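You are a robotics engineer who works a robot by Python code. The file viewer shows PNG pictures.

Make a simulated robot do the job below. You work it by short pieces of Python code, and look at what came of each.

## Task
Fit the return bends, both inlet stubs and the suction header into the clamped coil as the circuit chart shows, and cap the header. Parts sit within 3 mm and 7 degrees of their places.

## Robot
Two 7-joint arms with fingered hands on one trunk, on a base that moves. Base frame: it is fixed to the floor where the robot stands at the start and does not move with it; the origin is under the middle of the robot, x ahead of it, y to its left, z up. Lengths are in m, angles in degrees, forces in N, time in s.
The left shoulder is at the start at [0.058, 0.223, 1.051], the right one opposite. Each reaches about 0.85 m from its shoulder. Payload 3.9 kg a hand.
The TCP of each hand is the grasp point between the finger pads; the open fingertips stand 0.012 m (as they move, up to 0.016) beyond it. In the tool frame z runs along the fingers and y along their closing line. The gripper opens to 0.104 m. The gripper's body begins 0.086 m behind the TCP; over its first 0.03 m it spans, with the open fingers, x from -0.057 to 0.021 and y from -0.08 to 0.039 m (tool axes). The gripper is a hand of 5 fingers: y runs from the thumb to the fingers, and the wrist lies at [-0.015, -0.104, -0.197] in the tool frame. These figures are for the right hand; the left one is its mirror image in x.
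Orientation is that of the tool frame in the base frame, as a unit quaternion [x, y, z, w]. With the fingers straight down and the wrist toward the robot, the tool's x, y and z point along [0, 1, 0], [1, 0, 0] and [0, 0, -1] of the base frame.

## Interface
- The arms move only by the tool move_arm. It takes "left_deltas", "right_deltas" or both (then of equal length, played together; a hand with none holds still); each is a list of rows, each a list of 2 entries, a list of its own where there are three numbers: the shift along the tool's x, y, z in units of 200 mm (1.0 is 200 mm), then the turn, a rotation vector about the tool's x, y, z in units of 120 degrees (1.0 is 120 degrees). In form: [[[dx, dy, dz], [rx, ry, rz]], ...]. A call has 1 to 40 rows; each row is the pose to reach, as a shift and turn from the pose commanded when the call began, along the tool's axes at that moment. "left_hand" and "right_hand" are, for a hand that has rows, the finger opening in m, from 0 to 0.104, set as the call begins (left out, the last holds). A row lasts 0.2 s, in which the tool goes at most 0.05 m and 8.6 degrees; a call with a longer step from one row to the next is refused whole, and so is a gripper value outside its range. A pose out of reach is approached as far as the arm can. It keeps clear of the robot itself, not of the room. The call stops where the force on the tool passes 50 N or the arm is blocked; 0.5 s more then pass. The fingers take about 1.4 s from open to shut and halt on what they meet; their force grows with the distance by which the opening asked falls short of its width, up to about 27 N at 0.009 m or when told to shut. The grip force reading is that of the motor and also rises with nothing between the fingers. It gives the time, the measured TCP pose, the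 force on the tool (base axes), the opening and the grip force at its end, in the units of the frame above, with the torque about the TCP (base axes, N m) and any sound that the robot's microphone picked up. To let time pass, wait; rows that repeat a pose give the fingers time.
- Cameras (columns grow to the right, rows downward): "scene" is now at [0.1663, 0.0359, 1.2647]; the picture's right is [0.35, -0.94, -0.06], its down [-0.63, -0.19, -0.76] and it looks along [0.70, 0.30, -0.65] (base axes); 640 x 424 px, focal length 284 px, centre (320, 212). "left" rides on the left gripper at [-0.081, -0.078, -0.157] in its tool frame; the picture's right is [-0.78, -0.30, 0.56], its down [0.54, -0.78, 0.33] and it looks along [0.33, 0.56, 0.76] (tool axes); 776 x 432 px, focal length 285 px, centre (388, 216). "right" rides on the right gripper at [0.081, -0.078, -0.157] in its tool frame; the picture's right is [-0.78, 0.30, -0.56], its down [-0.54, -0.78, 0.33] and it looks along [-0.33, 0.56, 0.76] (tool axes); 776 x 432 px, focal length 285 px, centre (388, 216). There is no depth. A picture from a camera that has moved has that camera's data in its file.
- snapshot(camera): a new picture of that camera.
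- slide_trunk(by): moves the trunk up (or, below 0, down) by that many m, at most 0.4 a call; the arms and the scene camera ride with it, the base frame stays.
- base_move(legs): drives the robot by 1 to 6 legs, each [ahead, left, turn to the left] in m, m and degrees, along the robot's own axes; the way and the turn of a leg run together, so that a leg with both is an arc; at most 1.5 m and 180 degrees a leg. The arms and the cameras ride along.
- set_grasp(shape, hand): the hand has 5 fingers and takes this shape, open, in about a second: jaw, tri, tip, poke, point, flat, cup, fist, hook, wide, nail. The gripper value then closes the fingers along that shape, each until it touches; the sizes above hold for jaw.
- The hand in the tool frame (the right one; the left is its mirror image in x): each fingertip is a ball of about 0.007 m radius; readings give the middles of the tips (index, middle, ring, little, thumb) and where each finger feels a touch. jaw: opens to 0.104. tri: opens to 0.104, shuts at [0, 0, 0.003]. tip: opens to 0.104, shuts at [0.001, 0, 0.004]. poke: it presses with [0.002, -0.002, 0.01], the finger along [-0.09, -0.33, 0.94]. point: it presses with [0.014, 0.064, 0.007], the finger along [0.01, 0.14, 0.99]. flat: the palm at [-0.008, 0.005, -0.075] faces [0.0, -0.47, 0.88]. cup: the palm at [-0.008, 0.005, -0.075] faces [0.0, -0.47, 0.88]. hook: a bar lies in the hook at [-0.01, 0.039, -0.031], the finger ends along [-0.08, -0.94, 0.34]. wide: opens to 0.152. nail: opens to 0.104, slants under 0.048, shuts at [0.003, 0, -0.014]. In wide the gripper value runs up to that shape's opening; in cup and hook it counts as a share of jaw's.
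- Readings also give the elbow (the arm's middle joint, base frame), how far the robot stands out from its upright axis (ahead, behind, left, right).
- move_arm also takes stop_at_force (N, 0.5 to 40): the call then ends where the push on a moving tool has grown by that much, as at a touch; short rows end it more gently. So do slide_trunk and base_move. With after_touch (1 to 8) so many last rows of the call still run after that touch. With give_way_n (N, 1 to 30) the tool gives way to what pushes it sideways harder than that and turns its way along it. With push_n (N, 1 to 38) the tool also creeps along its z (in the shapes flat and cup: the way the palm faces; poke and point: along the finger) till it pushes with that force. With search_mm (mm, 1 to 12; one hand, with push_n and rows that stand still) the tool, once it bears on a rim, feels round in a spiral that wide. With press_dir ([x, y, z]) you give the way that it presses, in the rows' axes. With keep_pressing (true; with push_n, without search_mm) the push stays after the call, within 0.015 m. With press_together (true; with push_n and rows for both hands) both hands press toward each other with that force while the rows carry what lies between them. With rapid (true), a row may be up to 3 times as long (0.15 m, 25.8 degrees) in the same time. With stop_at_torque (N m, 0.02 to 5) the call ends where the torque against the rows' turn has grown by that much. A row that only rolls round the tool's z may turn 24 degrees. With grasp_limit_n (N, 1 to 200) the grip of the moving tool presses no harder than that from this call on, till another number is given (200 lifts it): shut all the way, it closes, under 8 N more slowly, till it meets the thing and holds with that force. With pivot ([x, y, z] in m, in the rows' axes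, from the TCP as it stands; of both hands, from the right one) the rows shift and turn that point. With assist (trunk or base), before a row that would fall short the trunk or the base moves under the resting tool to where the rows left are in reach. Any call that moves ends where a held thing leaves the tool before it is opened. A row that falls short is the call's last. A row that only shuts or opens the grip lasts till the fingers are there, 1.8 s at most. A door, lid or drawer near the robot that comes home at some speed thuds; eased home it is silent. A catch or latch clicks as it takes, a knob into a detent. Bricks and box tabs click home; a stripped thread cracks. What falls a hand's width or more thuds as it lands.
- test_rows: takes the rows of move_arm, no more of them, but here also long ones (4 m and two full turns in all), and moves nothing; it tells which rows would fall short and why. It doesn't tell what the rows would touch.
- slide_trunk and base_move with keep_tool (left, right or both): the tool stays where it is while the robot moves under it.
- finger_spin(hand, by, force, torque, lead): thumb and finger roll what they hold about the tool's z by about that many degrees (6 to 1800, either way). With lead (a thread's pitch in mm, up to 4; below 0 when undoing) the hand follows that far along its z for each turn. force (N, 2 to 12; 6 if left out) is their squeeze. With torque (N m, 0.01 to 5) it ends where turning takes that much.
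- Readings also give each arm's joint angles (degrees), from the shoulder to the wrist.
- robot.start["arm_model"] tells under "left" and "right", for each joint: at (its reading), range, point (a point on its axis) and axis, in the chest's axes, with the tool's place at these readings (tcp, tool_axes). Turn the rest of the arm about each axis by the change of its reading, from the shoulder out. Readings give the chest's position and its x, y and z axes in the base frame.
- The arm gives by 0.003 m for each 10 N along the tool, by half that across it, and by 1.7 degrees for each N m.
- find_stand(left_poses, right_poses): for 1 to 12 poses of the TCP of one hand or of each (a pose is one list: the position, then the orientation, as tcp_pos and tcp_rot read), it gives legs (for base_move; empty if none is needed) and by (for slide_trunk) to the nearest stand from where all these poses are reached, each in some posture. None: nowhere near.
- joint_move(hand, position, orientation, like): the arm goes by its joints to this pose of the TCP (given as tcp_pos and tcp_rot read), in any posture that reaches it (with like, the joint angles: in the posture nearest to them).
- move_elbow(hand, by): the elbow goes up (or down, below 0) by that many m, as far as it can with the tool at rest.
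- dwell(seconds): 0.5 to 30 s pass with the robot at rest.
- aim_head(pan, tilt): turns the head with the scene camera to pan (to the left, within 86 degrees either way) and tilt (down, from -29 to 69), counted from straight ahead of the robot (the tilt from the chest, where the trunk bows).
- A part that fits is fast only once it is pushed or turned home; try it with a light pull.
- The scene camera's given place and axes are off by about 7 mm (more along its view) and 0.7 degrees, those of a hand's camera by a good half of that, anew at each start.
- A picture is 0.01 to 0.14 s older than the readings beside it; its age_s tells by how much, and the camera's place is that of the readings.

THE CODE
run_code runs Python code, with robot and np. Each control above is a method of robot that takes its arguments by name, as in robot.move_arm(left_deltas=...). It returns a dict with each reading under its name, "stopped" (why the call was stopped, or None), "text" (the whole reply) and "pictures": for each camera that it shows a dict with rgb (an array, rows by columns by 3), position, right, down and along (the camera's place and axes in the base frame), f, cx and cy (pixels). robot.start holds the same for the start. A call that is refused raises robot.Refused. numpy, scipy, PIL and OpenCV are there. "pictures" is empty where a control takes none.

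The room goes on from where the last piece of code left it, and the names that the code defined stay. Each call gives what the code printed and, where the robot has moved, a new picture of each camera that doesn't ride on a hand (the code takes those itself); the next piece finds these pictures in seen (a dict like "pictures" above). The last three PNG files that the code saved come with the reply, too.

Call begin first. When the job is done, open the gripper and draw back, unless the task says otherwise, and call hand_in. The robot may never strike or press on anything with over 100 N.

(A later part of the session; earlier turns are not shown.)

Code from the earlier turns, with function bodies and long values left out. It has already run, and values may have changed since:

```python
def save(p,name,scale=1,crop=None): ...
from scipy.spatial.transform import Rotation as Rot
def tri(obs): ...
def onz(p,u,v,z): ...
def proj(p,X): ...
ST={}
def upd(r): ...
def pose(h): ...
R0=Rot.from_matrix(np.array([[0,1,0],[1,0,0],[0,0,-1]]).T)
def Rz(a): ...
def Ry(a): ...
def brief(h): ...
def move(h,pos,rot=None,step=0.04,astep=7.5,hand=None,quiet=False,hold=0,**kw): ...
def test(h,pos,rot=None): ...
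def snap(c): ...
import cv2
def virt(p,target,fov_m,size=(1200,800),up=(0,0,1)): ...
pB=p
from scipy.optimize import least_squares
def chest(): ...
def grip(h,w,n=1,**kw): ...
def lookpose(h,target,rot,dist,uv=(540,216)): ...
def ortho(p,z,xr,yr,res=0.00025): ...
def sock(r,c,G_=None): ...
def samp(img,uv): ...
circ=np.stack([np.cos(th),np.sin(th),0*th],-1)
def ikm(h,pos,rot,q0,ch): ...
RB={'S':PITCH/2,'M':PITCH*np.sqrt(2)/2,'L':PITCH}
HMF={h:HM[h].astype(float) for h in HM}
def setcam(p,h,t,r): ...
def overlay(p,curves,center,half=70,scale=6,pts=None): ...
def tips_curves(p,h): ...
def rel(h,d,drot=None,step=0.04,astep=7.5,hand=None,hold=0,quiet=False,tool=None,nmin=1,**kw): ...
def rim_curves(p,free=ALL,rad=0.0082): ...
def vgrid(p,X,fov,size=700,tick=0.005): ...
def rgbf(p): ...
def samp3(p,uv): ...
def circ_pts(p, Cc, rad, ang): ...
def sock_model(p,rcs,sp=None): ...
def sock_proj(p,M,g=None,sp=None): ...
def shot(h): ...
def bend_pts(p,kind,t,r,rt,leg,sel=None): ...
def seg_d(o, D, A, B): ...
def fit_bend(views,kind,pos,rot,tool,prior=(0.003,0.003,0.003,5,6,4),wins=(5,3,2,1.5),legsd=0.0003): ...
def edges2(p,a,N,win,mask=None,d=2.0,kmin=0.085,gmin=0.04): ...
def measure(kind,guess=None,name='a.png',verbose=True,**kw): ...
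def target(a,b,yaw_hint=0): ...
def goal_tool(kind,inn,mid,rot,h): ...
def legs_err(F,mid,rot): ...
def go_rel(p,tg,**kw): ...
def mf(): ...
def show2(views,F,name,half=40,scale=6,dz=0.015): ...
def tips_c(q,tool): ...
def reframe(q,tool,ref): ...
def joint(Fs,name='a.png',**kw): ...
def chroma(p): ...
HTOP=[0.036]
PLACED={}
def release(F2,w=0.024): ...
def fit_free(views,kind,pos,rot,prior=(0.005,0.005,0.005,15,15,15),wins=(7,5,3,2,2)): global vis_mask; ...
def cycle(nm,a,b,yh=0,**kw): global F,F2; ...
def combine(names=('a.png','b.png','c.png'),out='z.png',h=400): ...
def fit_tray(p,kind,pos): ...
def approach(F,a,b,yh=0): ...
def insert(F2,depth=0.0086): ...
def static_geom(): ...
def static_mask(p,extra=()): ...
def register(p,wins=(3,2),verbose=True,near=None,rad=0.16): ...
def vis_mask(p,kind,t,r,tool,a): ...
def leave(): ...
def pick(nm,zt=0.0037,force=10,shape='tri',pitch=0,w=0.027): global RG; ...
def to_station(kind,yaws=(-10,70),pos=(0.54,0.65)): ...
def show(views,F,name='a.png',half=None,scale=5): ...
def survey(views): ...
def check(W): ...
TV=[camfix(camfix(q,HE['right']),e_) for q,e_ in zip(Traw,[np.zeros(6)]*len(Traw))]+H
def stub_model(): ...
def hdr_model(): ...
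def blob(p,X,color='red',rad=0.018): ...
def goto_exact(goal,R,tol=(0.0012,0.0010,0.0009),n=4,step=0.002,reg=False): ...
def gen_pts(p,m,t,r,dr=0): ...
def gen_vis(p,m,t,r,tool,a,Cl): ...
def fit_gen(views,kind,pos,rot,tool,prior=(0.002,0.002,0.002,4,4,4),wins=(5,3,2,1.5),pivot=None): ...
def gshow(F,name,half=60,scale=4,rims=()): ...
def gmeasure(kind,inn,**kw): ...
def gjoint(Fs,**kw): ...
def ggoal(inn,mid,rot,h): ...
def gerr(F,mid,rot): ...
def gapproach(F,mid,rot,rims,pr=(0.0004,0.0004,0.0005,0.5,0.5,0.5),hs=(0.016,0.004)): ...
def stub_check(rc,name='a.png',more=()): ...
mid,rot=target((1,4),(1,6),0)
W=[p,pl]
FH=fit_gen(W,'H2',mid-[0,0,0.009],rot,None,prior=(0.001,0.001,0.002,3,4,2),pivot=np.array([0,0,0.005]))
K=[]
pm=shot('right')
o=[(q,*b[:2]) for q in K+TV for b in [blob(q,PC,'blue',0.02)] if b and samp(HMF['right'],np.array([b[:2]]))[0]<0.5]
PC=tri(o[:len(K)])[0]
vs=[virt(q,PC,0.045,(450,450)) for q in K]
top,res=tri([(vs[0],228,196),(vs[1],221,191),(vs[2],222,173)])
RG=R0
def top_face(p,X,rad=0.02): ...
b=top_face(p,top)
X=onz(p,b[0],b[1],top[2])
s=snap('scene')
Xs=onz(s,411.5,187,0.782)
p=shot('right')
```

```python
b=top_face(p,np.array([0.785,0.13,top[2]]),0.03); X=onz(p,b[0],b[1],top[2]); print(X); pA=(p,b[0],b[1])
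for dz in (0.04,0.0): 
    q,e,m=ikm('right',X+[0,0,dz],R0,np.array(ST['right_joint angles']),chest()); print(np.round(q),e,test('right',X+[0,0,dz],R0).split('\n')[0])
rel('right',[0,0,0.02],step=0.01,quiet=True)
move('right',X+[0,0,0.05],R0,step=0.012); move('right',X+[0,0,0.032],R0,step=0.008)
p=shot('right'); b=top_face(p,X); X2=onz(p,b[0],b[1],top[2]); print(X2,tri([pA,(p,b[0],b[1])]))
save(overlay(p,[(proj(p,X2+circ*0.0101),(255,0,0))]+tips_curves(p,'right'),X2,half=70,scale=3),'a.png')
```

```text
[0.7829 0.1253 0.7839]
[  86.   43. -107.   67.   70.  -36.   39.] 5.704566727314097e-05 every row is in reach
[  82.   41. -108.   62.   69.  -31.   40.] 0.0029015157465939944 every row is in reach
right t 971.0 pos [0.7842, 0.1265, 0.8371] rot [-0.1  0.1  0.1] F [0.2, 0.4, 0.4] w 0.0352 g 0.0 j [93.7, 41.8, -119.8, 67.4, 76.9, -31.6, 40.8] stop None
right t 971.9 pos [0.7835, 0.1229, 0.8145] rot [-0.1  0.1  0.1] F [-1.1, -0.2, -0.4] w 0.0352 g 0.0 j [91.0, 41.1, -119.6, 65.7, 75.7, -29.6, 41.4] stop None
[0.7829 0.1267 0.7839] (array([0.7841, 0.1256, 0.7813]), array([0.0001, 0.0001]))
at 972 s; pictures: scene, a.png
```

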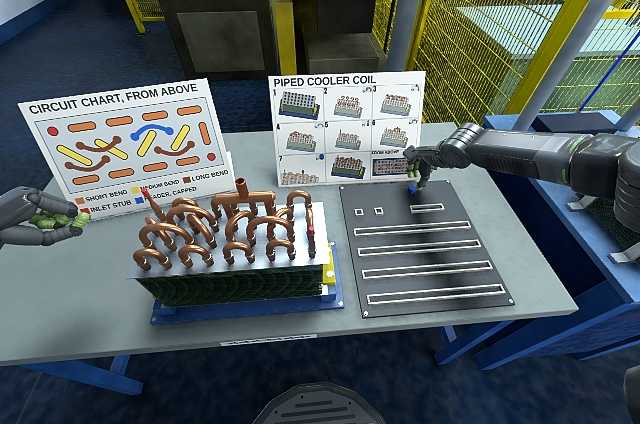

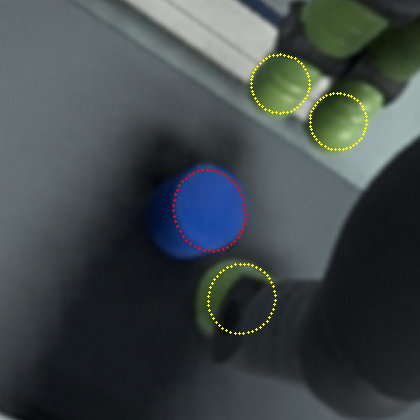

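```python
goal=np.array([0.7836,0.1262,0.7818])
r=go_rel(p,(goal+[0,0,0.010],R0),step=0.004,quiet=True,stop_at_force=3); assert not r['stopped']
p=goto_exact(goal,R0,tol=(0.0013,0.0012,0.0007)); print(mf())
ims=[overlay(p,[],p['tool'][0],half=45,scale=4)]
grip('right',0.0,grasp_limit_n=6)
for k in range(3):
    print(ST['right_gripper_width'],[ST['right_fingertips'][i] for i in(0,1,4)],ST.get('right_touch'),mf())
    p=shot('right'); ims.append(overlay(p,[],p['tool'][0],half=45,scale=4))
    if k==0: rel('right',[0,0,0.003],step=0.001,quiet=True)
    upd(robot.dwell(seconds=4))
save(np.hstack(ims),'a.png')
```

```text
at [-0.5  1.6 -0.1]
[-0.15, 0.11, -0.01]
0.0133 [[0.0086, 0.0099, 0.004], [-0.0092, 0.0128, 0.0036], [-0.0002, -0.0164, 0.0025]] [[0.0054, 0.0073, 0.0034], [-0.0054, 0.0084, 0.0031], None, None, [-0.0001, -0.0107, 0.0025]] [0.0, -0.22, 0.03]
0.0114 [[0.009, 0.0095, 0.0056], [-0.0092, 0.0128, 0.0036], [-0.0001, -0.0163, 0.0027]] [[0.0064, 0.0063, 0.0025], [-0.0059, 0.0089, 0.0043], None, None, [0.0004, -0.0109, 0.0018]] [0.03, 0.12, 0.05]
0.0114 [[0.009, 0.0095, 0.0056], [-0.0092, 0.0128, 0.0036], [-0.0001, -0.0163, 0.0027]] [[0.0059, 0.0069, 0.0037], [-0.0047, 0.0095, 0.0041], None, None, [0.0, -0.0106, 0.0018]] [-0.05, -0.01, -0.01]
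at 991 s; pictures: scene, a.png
```

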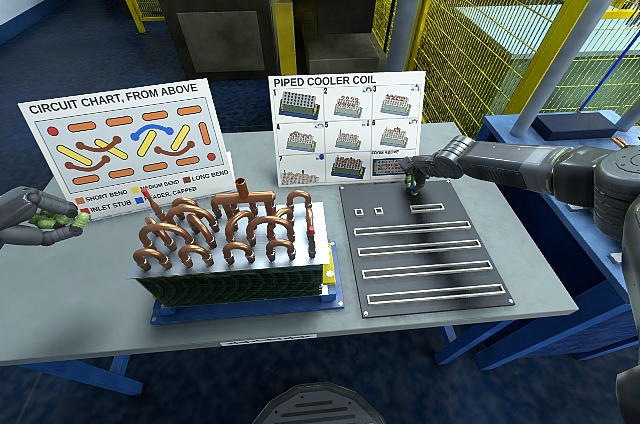

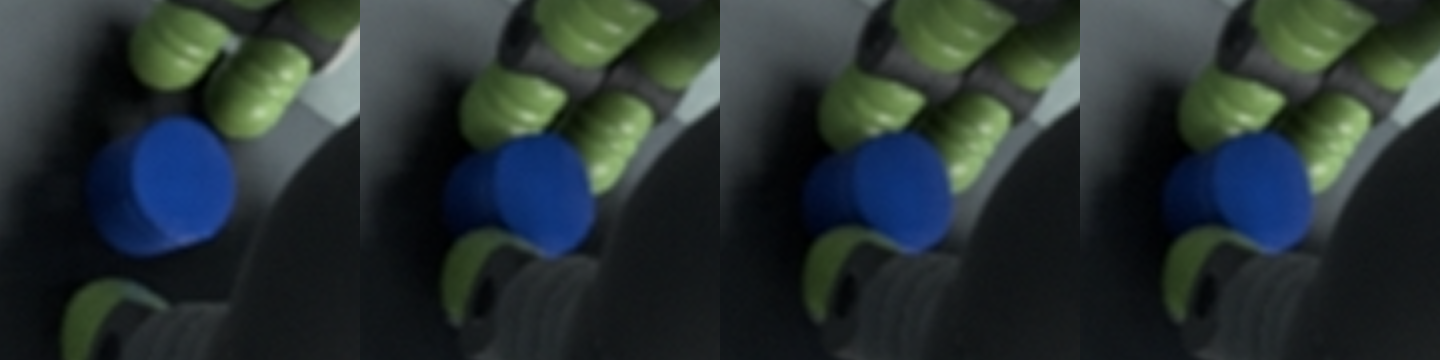

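```python
rel('right',[0,0,0.03],step=0.006,quiet=True)
r=move('right',[0.70,0.18,0.95],R0,step=0.015); assert not r['stopped']
r=move('right',[0.60,0.30,1.12],R0,step=0.02); assert not r['stopped']
r=move('right',[0.53,0.64,1.10],Rz(15)*R0,step=0.02,hold=1); assert not r['stopped']
print(ST.get('right_touch'))
p=register(shot('right')); pl=register(shot('left')); t,r=p['tool']
save(np.hstack([overlay(p,[],t,half=45,scale=7),vgrid(pl,t-[0,0,0.008],0.06,630)]),'a.png')
```

```text
right t 996.0 pos [0.7008, 0.1814, 0.95] rot [-0.1 -0.1 -0.2] F [0.0, 0.3, -0.5] w 0.0131 g 6.2 j [110.5, 52.7, -118.3, 99.8, 66.2, -50.9, 59.0] stop None
right t 999.4 pos [0.5994, 0.299, 1.1193] rot [ 0.4 -0.2 -0.2] F [0.6, 0.5, 0.1] w 0.0128 g 6.0 j [131.2, 45.0, -107.7, 116.2, 83.6, -74.5, 72.5] stop None
right t 1003.7 pos [0.53, 0.6407, 1.1001] rot [-0.1  0.2 14.8] F [1.1, -0.7, 0.6] w 0.0133 g 4.4 j [121.7, -8.1, -93.1, 89.7, 82.1, -79.1, 86.4] stop None
[[0.005, 0.0074, 0.0027], [-0.005, 0.009, 0.0043], None, None, [0.0005, -0.0112, 0.0025]]
 reg right 22 343 [-0.5 -0.4 -0.3] [ 0.03  0.04 -0.04] bias [0.26 0.26] rms 0.19
 reg left 139 223 [ 0.6  1.  -0.6] [ 0.17 -0.03 -0.06] bias [0.42 0.33] rms 0.48
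at 1004 s; pictures: scene, a.png
```

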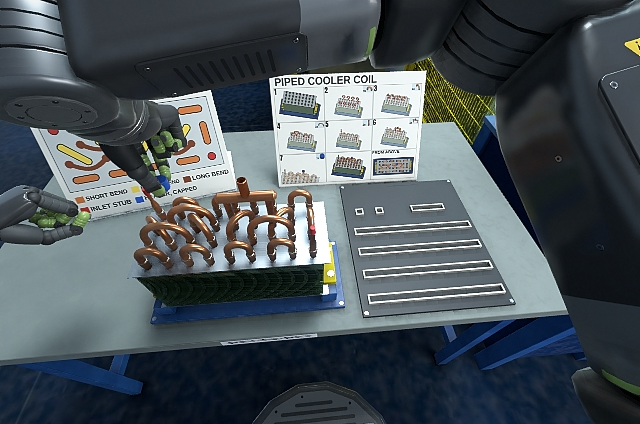

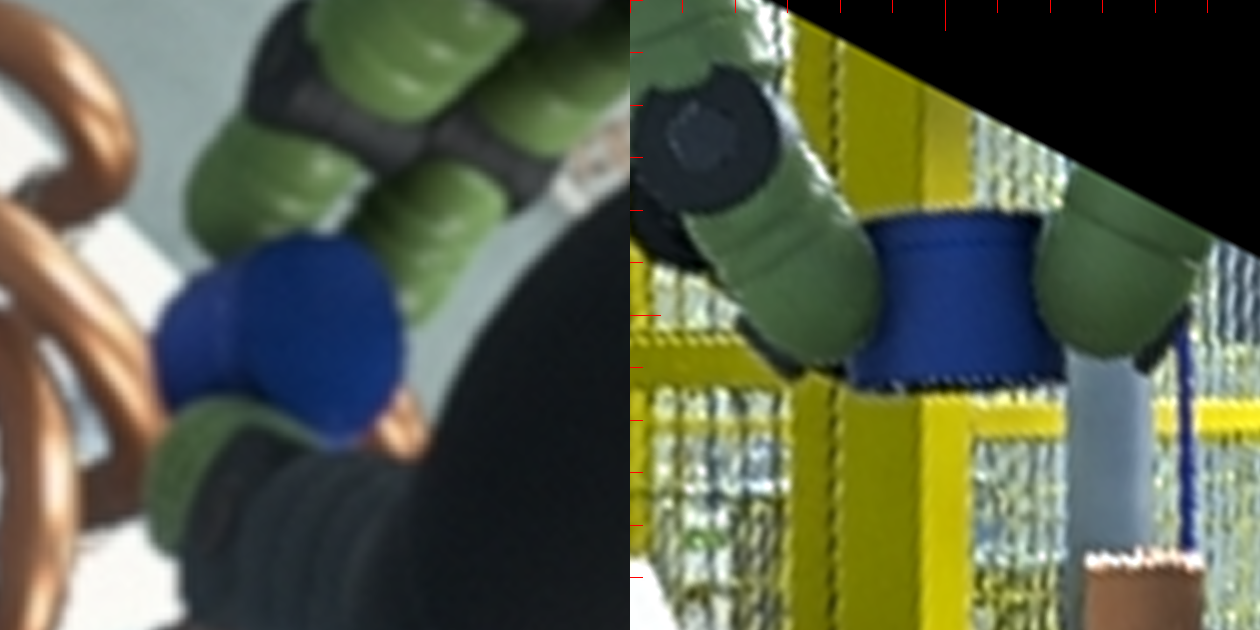

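```python
CR_,CH_=0.0102,0.016
def blue(p):
    if 'bl' not in p:
        q={k:v for k,v in p.items() if k not in('k','k2','f3','cu','red')}; q['rgb']=np.ascontiguousarray(p['rgb'][...,::-1]); a=q['rgb'].astype(float); s=a.sum(-1)+120
        q['k2']=0.6*np.minimum((a[...,0]-a[...,2])/s*1.5,(a[...,0]-a[...,1])/s*2.2)-0.03; q['h']='x'; p['bl']=q
    return p['bl']
def cap_pts(p,t,r,dr=0,sel=None):
    pp=dict(position=r.inv().apply(p['position']-t),right=r.inv().apply(p['right']),down=r.inv().apply(p['down']),along=r.inv().apply(p['along']),f=p['f'],cx=p['cx'],cy=p['cy'])
    cam=pp['position']; az=np.arctan2(cam[1],cam[0]); A=[];NN=[];X=[]; an=np.linspace(-1.35,1.35,19)
    for z,sg in((0,-1),(CH_,1)):
        c=np.array([0,0,z]); near=(cam[2]>z) if sg<0 else (cam[2]<z)
        a,N,x=circ_pts(pp,c,np.full(len(an),CR_+dr),az+(0 if near else np.pi)+an)
        dn=proj(pp,c+[0,0,sg*0.001])-proj(pp,c); A.append(a);NN.append(N*np.sign(N@dn)[:,None]);X.append(x)
    zz=np.linspace(0.0015,CH_-0.0015,9)
    for sg in(-1,1):
        x=np.c_[0*zz+(CR_+dr)*np.cos(az+sg*np.pi/2),0*zz+(CR_+dr)*np.sin(az+sg*np.pi/2),zz]; a=proj(pp,x); tt=a[-1]-a[0]; n=np.array([tt[1],-tt[0]]); n/=np.linalg.norm(n); n*=np.sign(n@(a[4]-proj(pp,np.array([0,0,zz[4]]))))
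        A.append(a);NN.append(np.tile(n,(9,1)));X.append(x)
    return np.concatenate(A),np.concatenate(NN),t+r.apply(np.concatenate(X))
def fit_cap(views,pos,rot,tool,prior=(0.002,0.002,0.002,4,4,0.1),wins=(4,3,2,1.5)):
    x=np.zeros(6+len(views)); pri=np.r_[prior[:3],np.radians(prior[3:]),[0.0003]*len(views)]
    P_=lambda x:(pos+x[:3],Rot.from_rotvec(x[3:6])*rot)
    for win in wins:
        t,r=P_(x); E=[]
        for i,p in enumerate(views):
            a,N,X=cap_pts(p,t,r,x[6+i]); e,ok=edges2(blue(p),a,N,win,kmin=0.05,gmin=0.03)
            if tool is not None:
                tt,rr=tool; ft=np.array(ST['right_fingertips']); D=X-p['position']
                for f,dv,rad in [(ft[4],[0,-0.012,-0.035],0.0095),(ft[0],[0,0.012,-0.012],0.008),(ft[1],[0,0.012,-0.012],0.008)]:
                    if p['h']=='right' and f[1]>0: continue
                    ok&=seg_d(p['position'],D*0.985,tt+rr.apply(f),tt+rr.apply(f+np.array(dv)))>rad
            E.append((e,ok))
        def f(x):
            t,r=P_(x); return np.r_[np.concatenate([(((e-a)*N).sum(1))[ok]/0.5 for i,(p,(e,ok)) in enumerate(zip(views,E)) for a,N,_ in [cap_pts(p,t,r,x[6+i])]]),x/pri]
        s=least_squares(f,x,loss='soft_l1',x_scale=pri); x=s.x
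    t,r=P_(x); sd=np.sqrt(np.diag(np.linalg.inv(s.jac.T@s.jac))); F=dict(pos=t,rot=r,E=E,vs=views,n=[int(o.sum()) for _,o in E])
    if tool is not None:
        tt,rr=tool; F['in']=(rr.inv().apply(t-tt),rr.inv()*r); print(' cap in tool',np.round(F['in'][0]*1000,1),np.round((R0*F['in'][1]).as_rotvec(degrees=True),1),end='')
    print(' n',F['n'],'rms',round(0.5*np.sqrt(np.mean(s.fun[:-len(x)]**2)),2),'sd',np.round(np.r_[sd[:3]*1000,np.degrees(sd[3:5])],1),np.round(x[6:]*1000,1))
    return F
def cshow(F,name,half=36,scale=6,extra=False):
    ims=[]
    for q,(e,ok) in zip(F['vs'],F['E']):
        cv=[(cap_pts(q,F['pos'],F['rot'])[0],(0,255,255)),(e[ok],(255,0,0))]
        if extra: cv+=[(proj(q,RTOP+circ*0.0076),(0,255,0))]
        ims.append(overlay(q,cv,F['pos'],half=half,scale=scale))
    save(np.hstack(ims),name)
def cmeasure(inn,**kw):
    p=register(shot('right'),verbose=False); pl=register(shot('left'),verbose=False); t,r=p['tool']
    F=fit_cap([p,pl],t+r.apply(inn[0]),r*inn[1],p['tool'],**kw); F['views']=[p,pl]; return F
move('right',[0.54,0.61,1.09],Rz(15)*R0,step=0.01,hold=1,quiet=True)
Fa=cmeasure((np.array([0,-0.001,0.0145]),R0.inv()))
move('right',[0.54,0.61,1.09],Rz(75)*R0,astep=4,hold=1,quiet=True)
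Fb=cmeasure(Fa['in'])
ref=Fb['views'][0]['tool']; vs=[reframe(q,f['views'][0]['tool'],ref) for f in (Fa,Fb) for q in f['views']]
FJ=fit_cap(vs,Fb['pos'],Fb['rot'],ref); cshow(FJ,'a.png',half=30); FJ['views']=Fb['views']
WW=W+Fa['views']+Fb['views']
FH=fit_gen(WW,'H2',FH['pos'],FH['rot'],None,prior=(0.001,0.001,0.002,2,2,2),pivot=np.array([0,0,0.005]),wins=(2.5,2)); print((FH['pos']-mid)*1000,FH['rot'].as_rotvec(degrees=True),FH['n'])
RTOP=FH['pos']+FH['rot'].apply([0,0,0.113]); print(RTOP)
save(np.hstack([overlay(q,[(proj(q,RTOP+circ*0.0076),(0,255,0))],RTOP,half=25,scale=6) for q in (W[0],W[2],Fa['views'][1],Fb['views'][0],Fb['views'][1])]),'b.png')
```

```text
cap in tool [-0.6 -1.1 15.1] [0.2 1.3 0. ] n [38, 32] rms 0.22 sd [0.1 0.1 0.2 1.1 1.2] [-0.3 -0.2]
 cap in tool [-0.6 -1.1 15.1] [0.4 2.4 0. ] n [37, 26] rms 0.28 sd [0.1 0.2 0.1 1.  0.9] [-0.2  0. ]
 cap in tool [-0.6 -1.1 15.2] [0.7 2.1 0. ] n [37, 30, 37, 26] rms 0.25 sd [0.1 0.1 0.1 0.5 0.7] [-0.3 -0.2 -0.2  0. ]
[  0.1058   0.0946 -10.3723] [-0.0917 -0.0922  0.1273] [130, 106, 150, 58, 99, 120, 109]
[0.5601 0.5392 1.0621]
at 1009 s; pictures: scene, a.png, b.png
```

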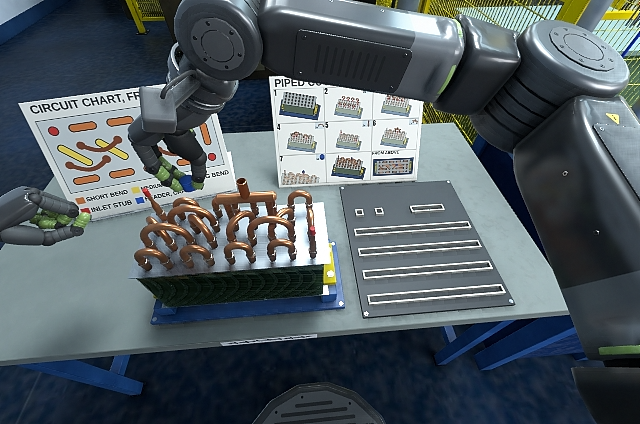

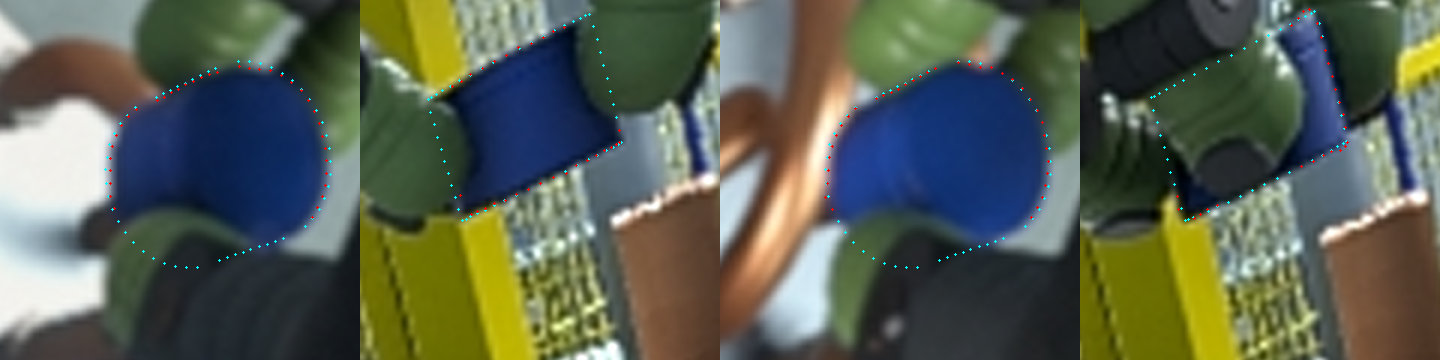

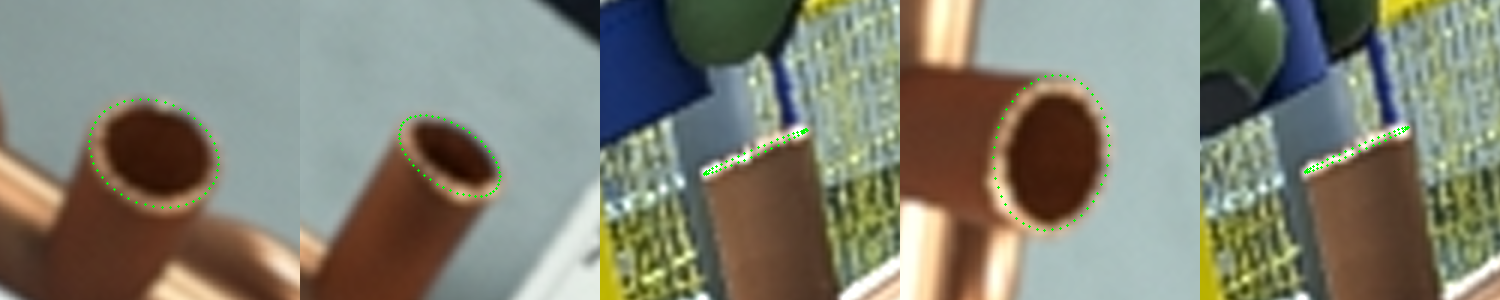

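```python
inn=FJ['in']; rotc=Rz(15)
def cerr(F):
    e=(F['pos']-RTOP)*1000; print('  cap-outlet',np.round(e,1),np.round(np.degrees(F['rot'].apply([0,0,1])[:2]),1)); return e/1000
go_rel(FJ['views'][0],ggoal(inn,RTOP,rotc,0.014),step=0.008,astep=4,quiet=True,hold=1)
prC=(0.0005,0.0005,0.0005,0.5,0.5,0.1)
F1=cmeasure(inn,prior=prC,wins=(3,2,1.5)); cerr(F1)
r=go_rel(F1['views'][0],ggoal(F1['in'],RTOP,rotc,0.003),step=0.002,quiet=True,hold=1,stop_at_force=2.5); assert not r['stopped']
for k in range(5):
    F2=cmeasure(inn,prior=prC,wins=(3,2,1.5)); e=cerr(F2)
    if np.hypot(*e[:2])<0.0005: break
    if k<4: rel('right',[-0.5*e[0],-0.5*e[1],0],quiet=True,hold=1)
cshow(F2,'a.png',half=45,scale=7,extra=True)
```

```text
cap in tool [-0.7 -1.6 14.7] [0.7 2.1 0. ] n [37, 29] rms 0.28 sd [0.2 0.1 0.1 0.4 0.5] [-0.1 -0.5]
  cap-outlet [-0.4 -0.2 14.9] [-0.3 -0.3]
 cap in tool [-0.9 -1.1 15.4] [0.3 2.3 0. ] n [37, 32] rms 0.45 sd [0.2 0.1 0.1 0.5 0.5] [-0.2 -0.2]
  cap-outlet [ 0.6 -0.7  1. ] [0.2 0.8]
 cap in tool [-0.8 -1.1 15.4] [0.1 2.4 0. ] n [37, 29] rms 0.44 sd [0.2 0.1 0.1 0.6 0.5] [-0.2 -0.1]
  cap-outlet [-0.2 -0.4  1.1] [0.3 1. ]
at 1015 s; pictures: scene, a.png
```

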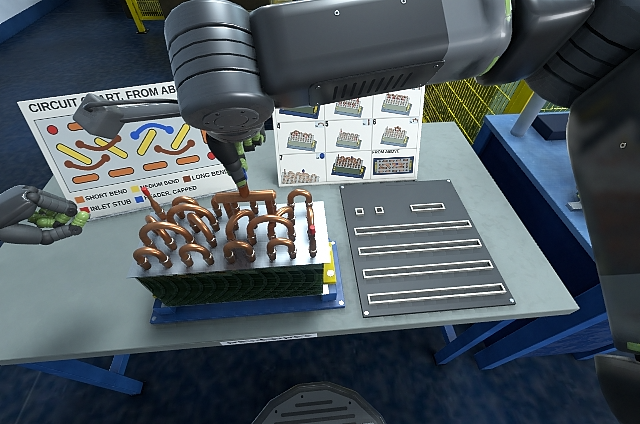

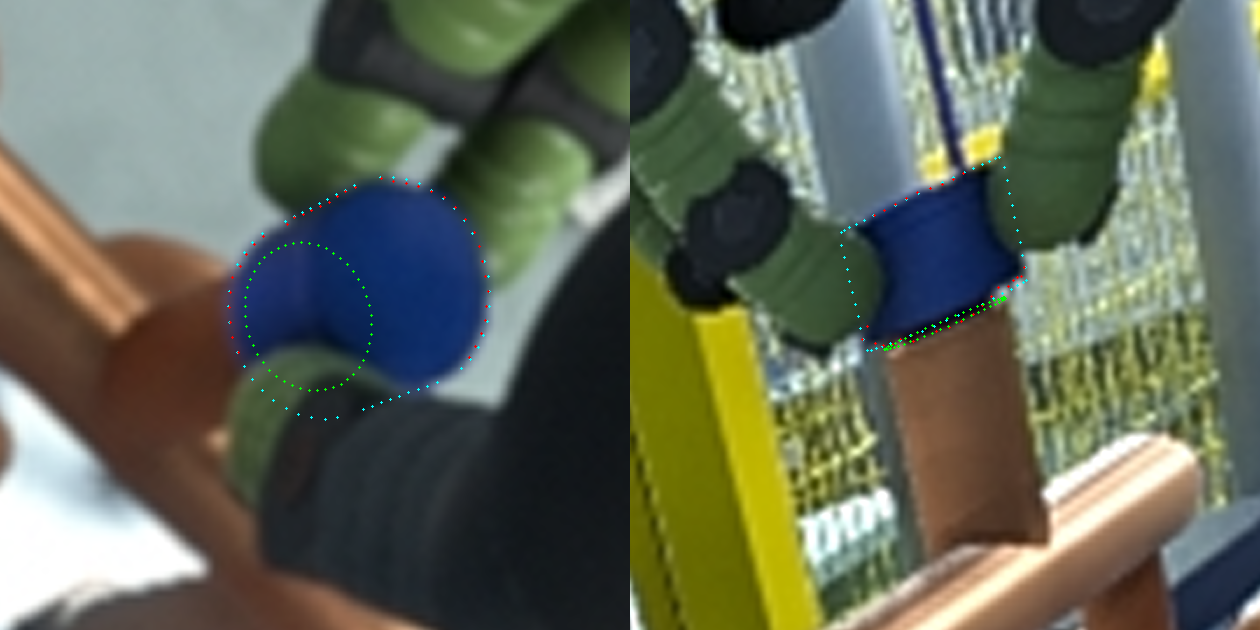

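```python
Fc=F2
for k in range(6):
    r=rel('right',[0,0,-0.0025],step=0.00125,hold=3,stop_at_force=2.5,quiet=True); f=mf(); print(f,[l for l in r['text'].split('\n') if 'sound' in l])
    Fc=cmeasure(Fc['in'],prior=(0.0005,0.0005,0.001,1,1,0.1),wins=(3,2,1.5)); e=cerr(Fc)
    if r['stopped'] or f[2]>1.3 or abs(Fc['in'][0][2]-0.0152)>0.0015 or e[2]<-0.0125: break
cshow(Fc,'a.png',half=45,scale=6,extra=True)
```

```text
[0.14, 0.32, 0.08] []
 cap in tool [-0.4 -1.5 14.8] [1.5 3.9 0. ] n [37, 29] rms 0.41 sd [0.2 0.1 0.1 0.7 1.2] [-0.3 -0.3]
  cap-outlet [-1.1 -0.5 -0.2] [2.1 0. ]
[-0.12, -0.31, -0.27] []
 cap in tool [-0.4 -1.5 15.1] [2.1 4.3 0. ] n [37, 27] rms 0.29 sd [0.2 0.1 0.1 0.6 0.8] [-0.3 -0.3]
  cap-outlet [-0.5 -0.2 -3.5] [ 2.7 -0.4]
[-0.07, 0.36, 0.08] []
 cap in tool [-0.2 -1.5 15. ] [2.4 4.4 0. ] n [38, 28] rms 0.26 sd [0.2 0.1 0.2 0.8 0.9] [-0.3 -0.2]
  cap-outlet [-0.3  0.3 -6.3] [ 2.9 -0.8]
[0.04, -0.08, 0.25] []
 cap in tool [-0.5 -1.5 15. ] [2.9 4.3 0. ] n [36, 27] rms 0.3 sd [0.2 0.1 0.2 0.8 0.7] [-0.3 -0.4]
  cap-outlet [-0.9  0.4 -8.4] [ 2.9 -1.2]
[-0.02, -0.08, -0.02] []
 cap in tool [-0.5 -1.2 15.1] [2.7 4.3 0. ] n [36, 28] rms 0.33 sd [0.2 0.1 0.1 0.6 0.7] [-0.3 -0.3]
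  cap-outlet [ -1.1  -0.3 -10.6] [ 2.9 -1. ]
[-0.12, 0.23, 2.06] []
 cap in tool [-0.5 -1.2 14.8] [3.3 4.7 0. ] n [38, 25] rms 0.29 sd [0.2 0.1 0.2 0.8 0.9] [-0.2 -0.4]
  cap-outlet [ -0.5  -0.2 -12. ] [ 3.4 -1.6]
at 1022 s; pictures: scene, a.png
```

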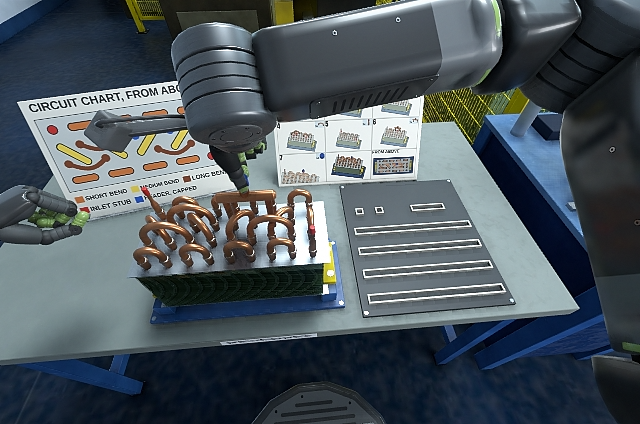

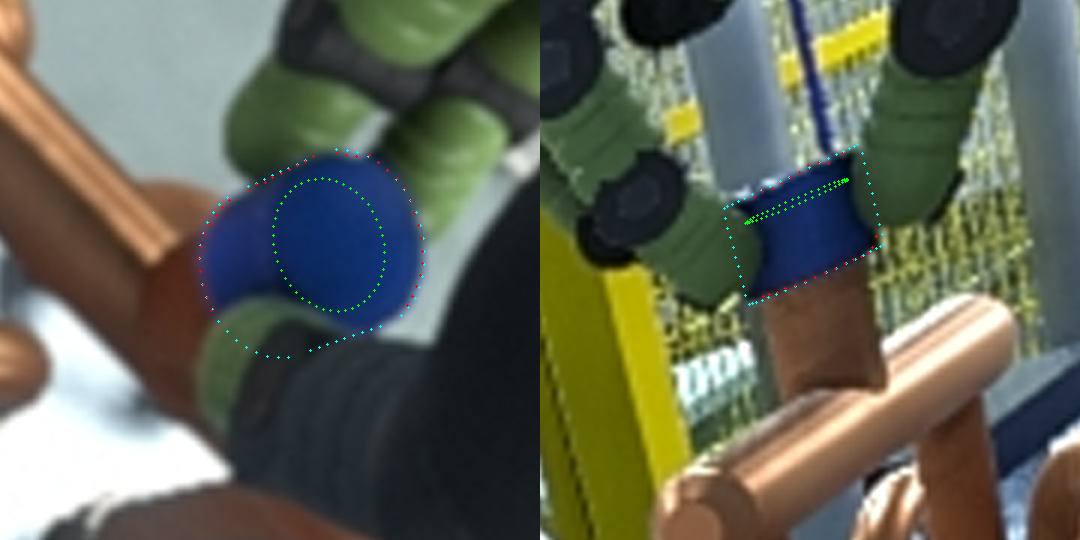

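```python
grip('right',0.022,n=2); grip('right',0.034,n=3)
r=rel('right',[0,0,0.035],step=0.005,quiet=True,stop_at_force=3)
def cap_check():
    p=register(shot('right'),verbose=False); pl=register(shot('left'),verbose=False)
    F=fit_cap([p,pl],RTOP-[0,0,0.0125],Rz(0),None,prior=(0.001,0.001,0.002,3,3,0.1)); cerr(F); return F
Fk=cap_check(); cshow(Fk,'a.png',half=40,scale=5,extra=True)
upd(robot.set_grasp(shape='tip',hand='right')); grip('right',0.0,grasp_limit_n=20)
ft=np.array(ST['right_fingertips']); ctr=(ft[0]+ft[4])/2; print(ft[[0,4]])
ctop=Fk['pos']+[0,0,CH_]; Rp=Rz(15)*R0
goal=ctop-Rp.apply([ctr[0],ctr[1],0.0])+[0,0,0.016]
p=goto_exact(goal,Rp,tol=(0.001,0.001,0.002),step=0.004,reg=True)
for k in range(10):
    r=rel('right',[0,0,-0.002],step=0.001,hold=2,stop_at_force=8,quiet=True); print(ST['right_tcp_pos'],mf(),[l for l in r['text'].split('\n') if 'sound' in l])
    if r['stopped'] or mf()[2]>11: break
pl=register(shot('left'),verbose=False); save(overlay(pl,[],ctop-[0,0,0.01],half=40,scale=5),'b.png')
for k in range(4): rel('right',[0,0,0.002],step=0.001,quiet=True)
rel('right',[0,0,0.03],step=0.006,quiet=True)
Fk=cap_check(); cshow(Fk,'c.png',half=40,scale=5,extra=True); combine(h=380)
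```

```text
n [56, 53] rms 0.46 sd [0.1 0.1 0.1 0.4 0.7] [-0.3  0.1]
  cap-outlet [ -0.3   0.2 -12.4] [ 2.1 -2.3]
[[ 0.0017  0.0037  0.0046]
 [ 0.0001 -0.0093  0.004 ]]
 at [-0.7  0.6 -0.3]
[0.561, 0.5398, 1.0807] [-0.24, -0.43, 0.23] []
[0.561, 0.5398, 1.0805] [-0.29, -0.2, 3.43] []
[0.5613, 0.5416, 1.0814] [-0.22, -0.17, 7.28] []
[0.5615, 0.5406, 1.0798] [-0.3, 0.21, 10.59] []
[0.5617, 0.5409, 1.0797] [-0.72, -1.23, 14.48] []
 n [56, 54] rms 0.42 sd [0.1 0.1 0.2 0.4 0.7] [-0.1  0. ]
  cap-outlet [  0.   -0.2 -12.5] [ 1.2 -2.8]
at 1043 s; pictures: scene, z.png
```

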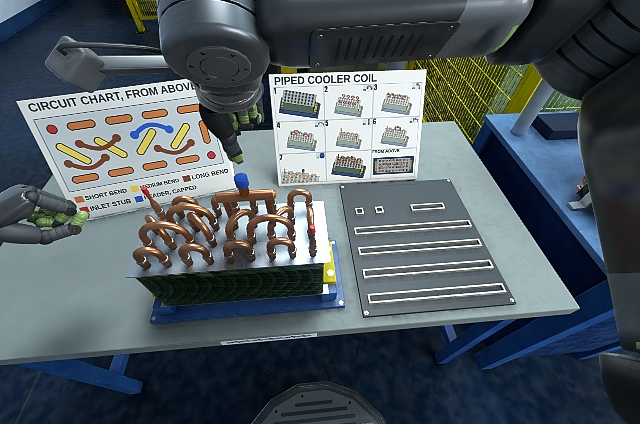

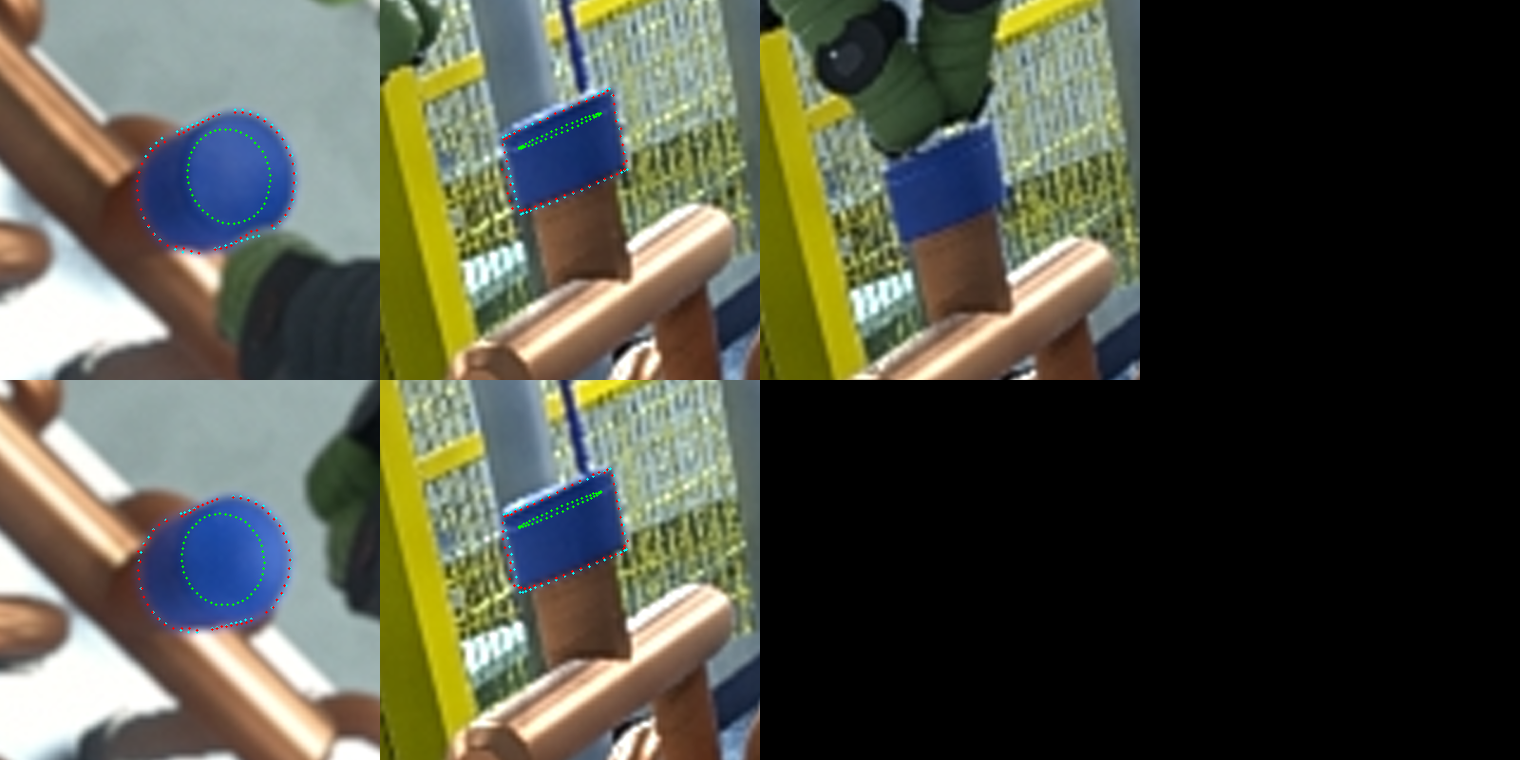

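```python
HTOP[0]=0.108
rel('right',[0,0,0.02],quiet=True); grip('right',0.02)
SV=[(Rz(10)*Ry(12)*R0,0.33,[0.543,0.574,0.98],(230,200)),(Rz(40)*Ry(8)*R0,0.32,[0.543,0.60,0.98],(230,200)),(Rz(0)*Ry(-15)*R0,0.33,[0.543,0.62,0.98],(230,200)),(Rz(10)*Ry(-12)*R0,0.33,[0.543,0.50,0.98],(230,200)),(Rz(10)*Ry(15)*R0,0.31,[0.543,0.49,0.98],(230,200))]
W=survey(SV); print(len(W))
for (a,b),k in list(PLACED.items()):
    m_,r_=target(a,b); zt=RB[k]+0.012
    FS=fit_free(W,k,m_+[0,0,zt],r_,prior=(0.002,0.002,0.002,1,3,2),wins=(2.5,2)); cen=FS['pos']+FS['rot'].apply([0,0,-RB[k]])
    print(k,a,b,'arc centre',np.round((cen-m_-[0,0,0.012])*1000,1),np.round((r_.inv()*FS['rot']).as_rotvec(degrees=True),1),sum(FS['n']))
for rc in [(0,0),(3,8)]:
    Fq=fit_gen(W,'T2',sock(*rc)-[0,0,0.009],Rz(0),None,prior=(0.0006,0.0006,0.002,4,4,0.1),pivot=np.array([0,0,0.005]))
    o=[(q,*b_[:2]) for q in W for b_ in [blob(q,sock(*rc)+[0,0,0.056],'red',0.009)] if b_]
    print('stub',rc,np.round((Fq['pos']-sock(*rc))*1000,1),np.round(Fq['rot'].as_rotvec(degrees=True),1),'tip',np.round((tri(o)[0]-sock(*rc))*1000,1) if len(o)>1 else None)
FH=fit_gen(W,'H2',FH['pos'],FH['rot'],None,prior=(0.001,0.001,0.002,2,3,2),pivot=np.array([0,0,0.005]),wins=(3,2)); print('header',np.round((FH['pos']-mid)*1000,1),np.round(FH['rot'].as_rotvec(degrees=True),1))
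Fk=fit_cap(W,RTOP-[0,0,0.0125],Rz(0),None,prior=(0.001,0.001,0.002,3,3,0.1)); cerr(Fk)
save(np.vstack([ortho(W[0],0.985,(0.455,0.645),(0.39,0.76),0.0003),cv2.resize(virt(pB,[0.87,0.87,0.9],0.55)['rgb'][160:590,150:1100],(1234,560))[:, :ortho(W[0],0.985,(0.455,0.645),(0.39,0.76),0.0003).shape[1]]]),'a.png')
```

```text
6
S (0, 7) (0, 8) arc centre [ 0.3 -0.5 -0.2] [-0.6 -1.2 -1.5] 279
S (0, 5) (0, 6) arc centre [ 0.2  0.2 -0.1] [ 2.2 -0.5 -0.2] 237
S (1, 8) (2, 8) arc centre [-0.6  0.2 -0.5] [ 0.7  1.4 -0.5] 200
S (0, 1) (0, 2) arc centre [0.  0.1 0.3] [ 0.  -0.8 -0.6] 289
S (3, 6) (3, 7) arc centre [-0.2  0.2 -0.1] [ 0.2  0.9 -0.2] 262
S (3, 4) (3, 5) arc centre [ 0.1  0.1 -0.1] [0.3 0.2 0.4] 252
S (3, 2) (3, 3) arc centre [0.2 0.2 0.1] [ 0.6 -0.1 -0.1] 257
S (3, 0) (3, 1) arc centre [-0.1 -0.1 -0.1] [ 1.5 -0.2 -0.2] 198
M (2, 6) (1, 7) arc centre [ 0.2 -0.5  0.4] [-0.8 -0.4  0.2] 281
M (2, 4) (1, 5) arc centre [-0.   0.3 -0.1] [ 1.  -0.2 -0.6] 392
M (1, 2) (2, 3) arc centre [0.1 0.  0.2] [ 1.1 -0.2 -0.5] 342
M (1, 0) (2, 1) arc centre [ 0.  -0.2  0.3] [ 0.4  0.1 -0.1] 241
L (2, 5) (2, 7) arc centre [-0.  -0.  -0.1] [ 1.3 -0.  -0.4] 500
L (1, 1) (1, 3) arc centre [ 0.   0.4 -0.1] [ 1.4 -0.6  0. ] 474
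L (2, 0) (2, 2) arc centre [ 0.2 -0.1 -0.1] [-0.4 -0.1  0.3] 369
S (0, 3) (0, 4) arc centre [0.2 0.  0.3] [ 4.2 -1.2 -0. ] 270
stub (0, 0) [ -0.1   0.  -10.2] [ 0.1 -0.1  0. ] tip [ 0.  -0.3 55.8]
stub (3, 8) [ -0.7  -0.3 -17. ] [-0.1  0.2  0. ] tip [-0.7 -1.  53.7]
header [ -0.3   0.6 -11. ] [0.7 0.5 0.3]
 n [56, 56, 56, 56, 56, 55] rms 0.38 sd [0.1 0.1 0.1 0.4 0.5] [ 0.1  0.1 -0.3 -0.2  0.3  0.1]
  cap-outlet [  0.4  -0.4 -12.4] [ 0.6 -1.8]
at 1054 s; pictures: scene, a.png
```

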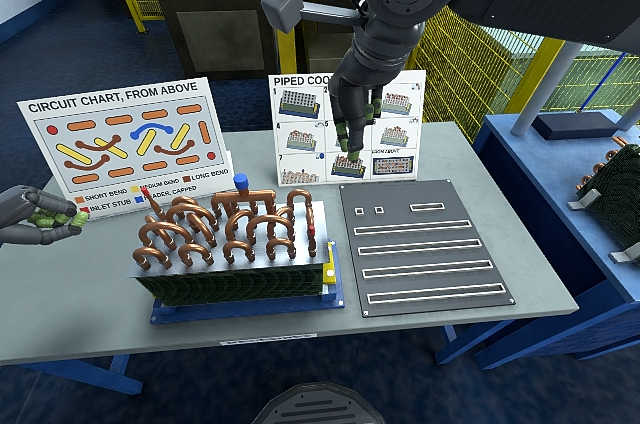

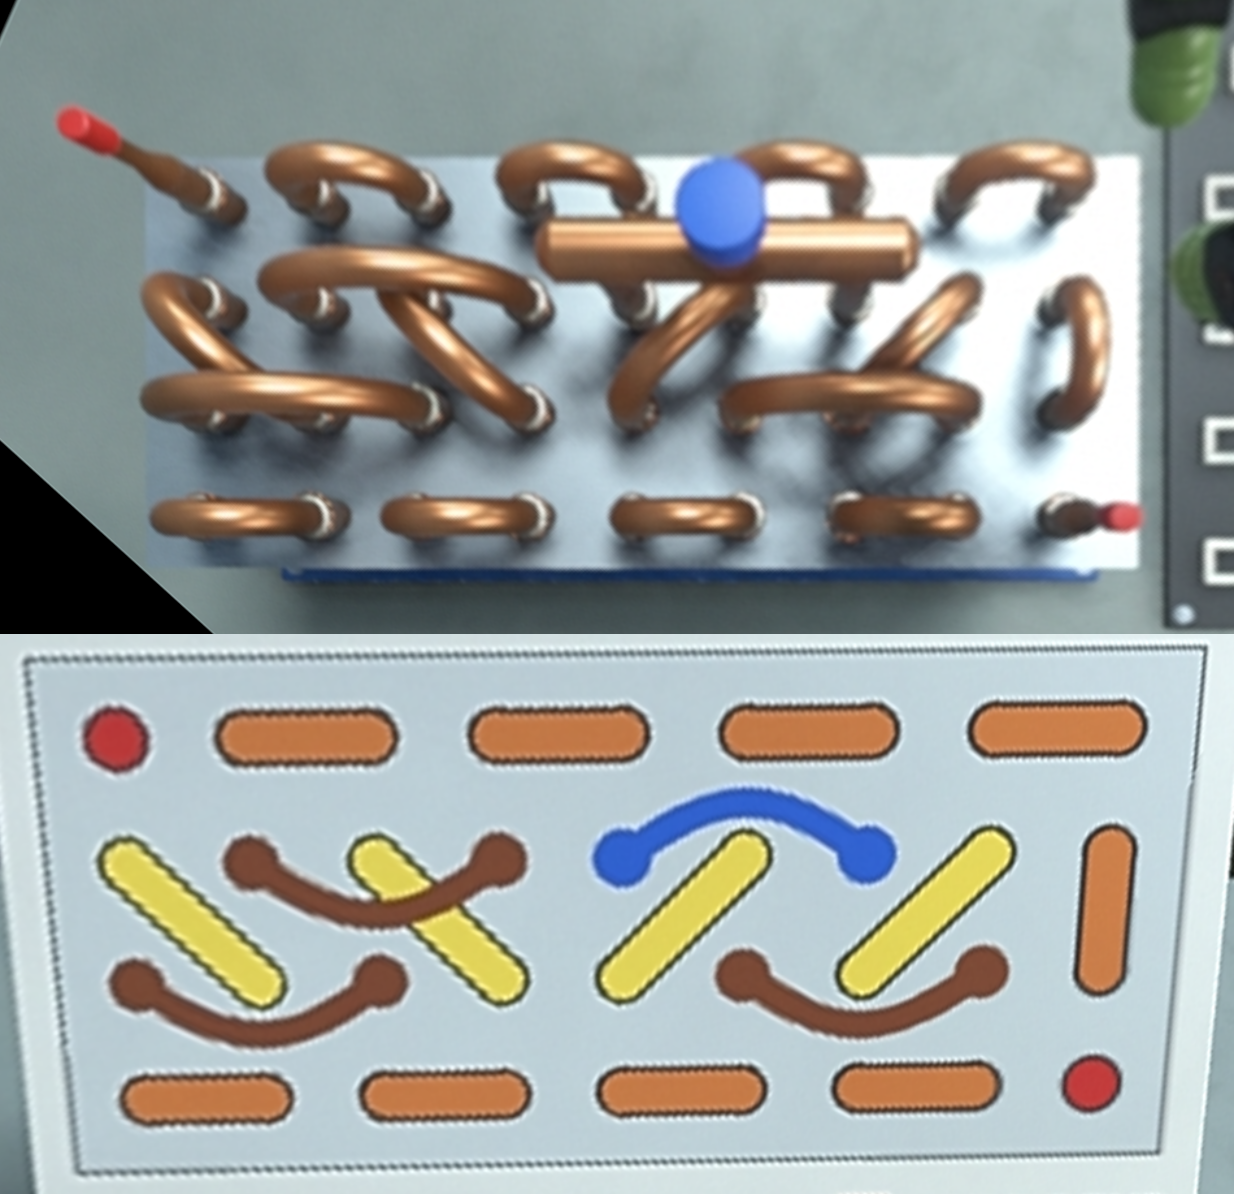

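```python
pl=W[-1]
ims=[vgrid(pl,sock(*rc)+[0,0,0.025],0.09,480) for rc in [(0,0),(3,8)]]+[virt(W[3],sock(3,8)+[0,0,0.02],0.09,(480,480))['rgb']]
save(np.hstack(ims),'a.png')
t,r=pose('right'); move('right',[t[0],t[1],1.17],r,step=0.02,quiet=True); move('right',[0.56,0.22,1.18],R0,step=0.025)
t,r=pose('left'); move('left',t+[-0.02,0.14,0.14],r,step=0.02)
for h in ('right','left'):
    upd(robot.set_grasp(shape='jaw',hand=h)); grip(h,0.104,n=3); brief(h)
s=snap('scene'); save(s,'b.png',3,(100,140,540,340))
```

```text
right t 1057.3 pos [0.56, 0.2202, 1.1813] rot [-0.2  0.1 -0.2] F [1.1, 0.1, -0.2] w 0.0183 g 0.1 j [127.6, 59.2, -89.1, 117.3, 88.7, -90.1, 58.2] stop None
left t 1059.9 pos [0.5278, 0.941, 1.134] rot [-27.1 -30.2 -36.8] F [-0.1, 0.2, -0.4] w 0.0 g 0.1 j [-34.4, 78.3, 59.3, 83.2, -36.1, 73.0, 131.9] stop None
right t 1061.7 pos [0.5603, 0.2198, 1.1822] rot [-0.4  0.1  0. ] F [-0.6, 0.5, 0.3] w 0.0952 g 0.0 j [127.5, 59.2, -89.1, 117.3, 88.7, -90.0, 58.0] stop None
left t 1063.8 pos [0.528, 0.9407, 1.1337] rot [-27.1 -30.1 -36.7] F [-0.2, 0.7, 0.3] w 0.0981 g 0.2 j [-34.4, 78.2, 59.2, 83.3, -36.2, 73.0, 131.9] stop None
at 1064 s; pictures: scene, a.png, b.png
```

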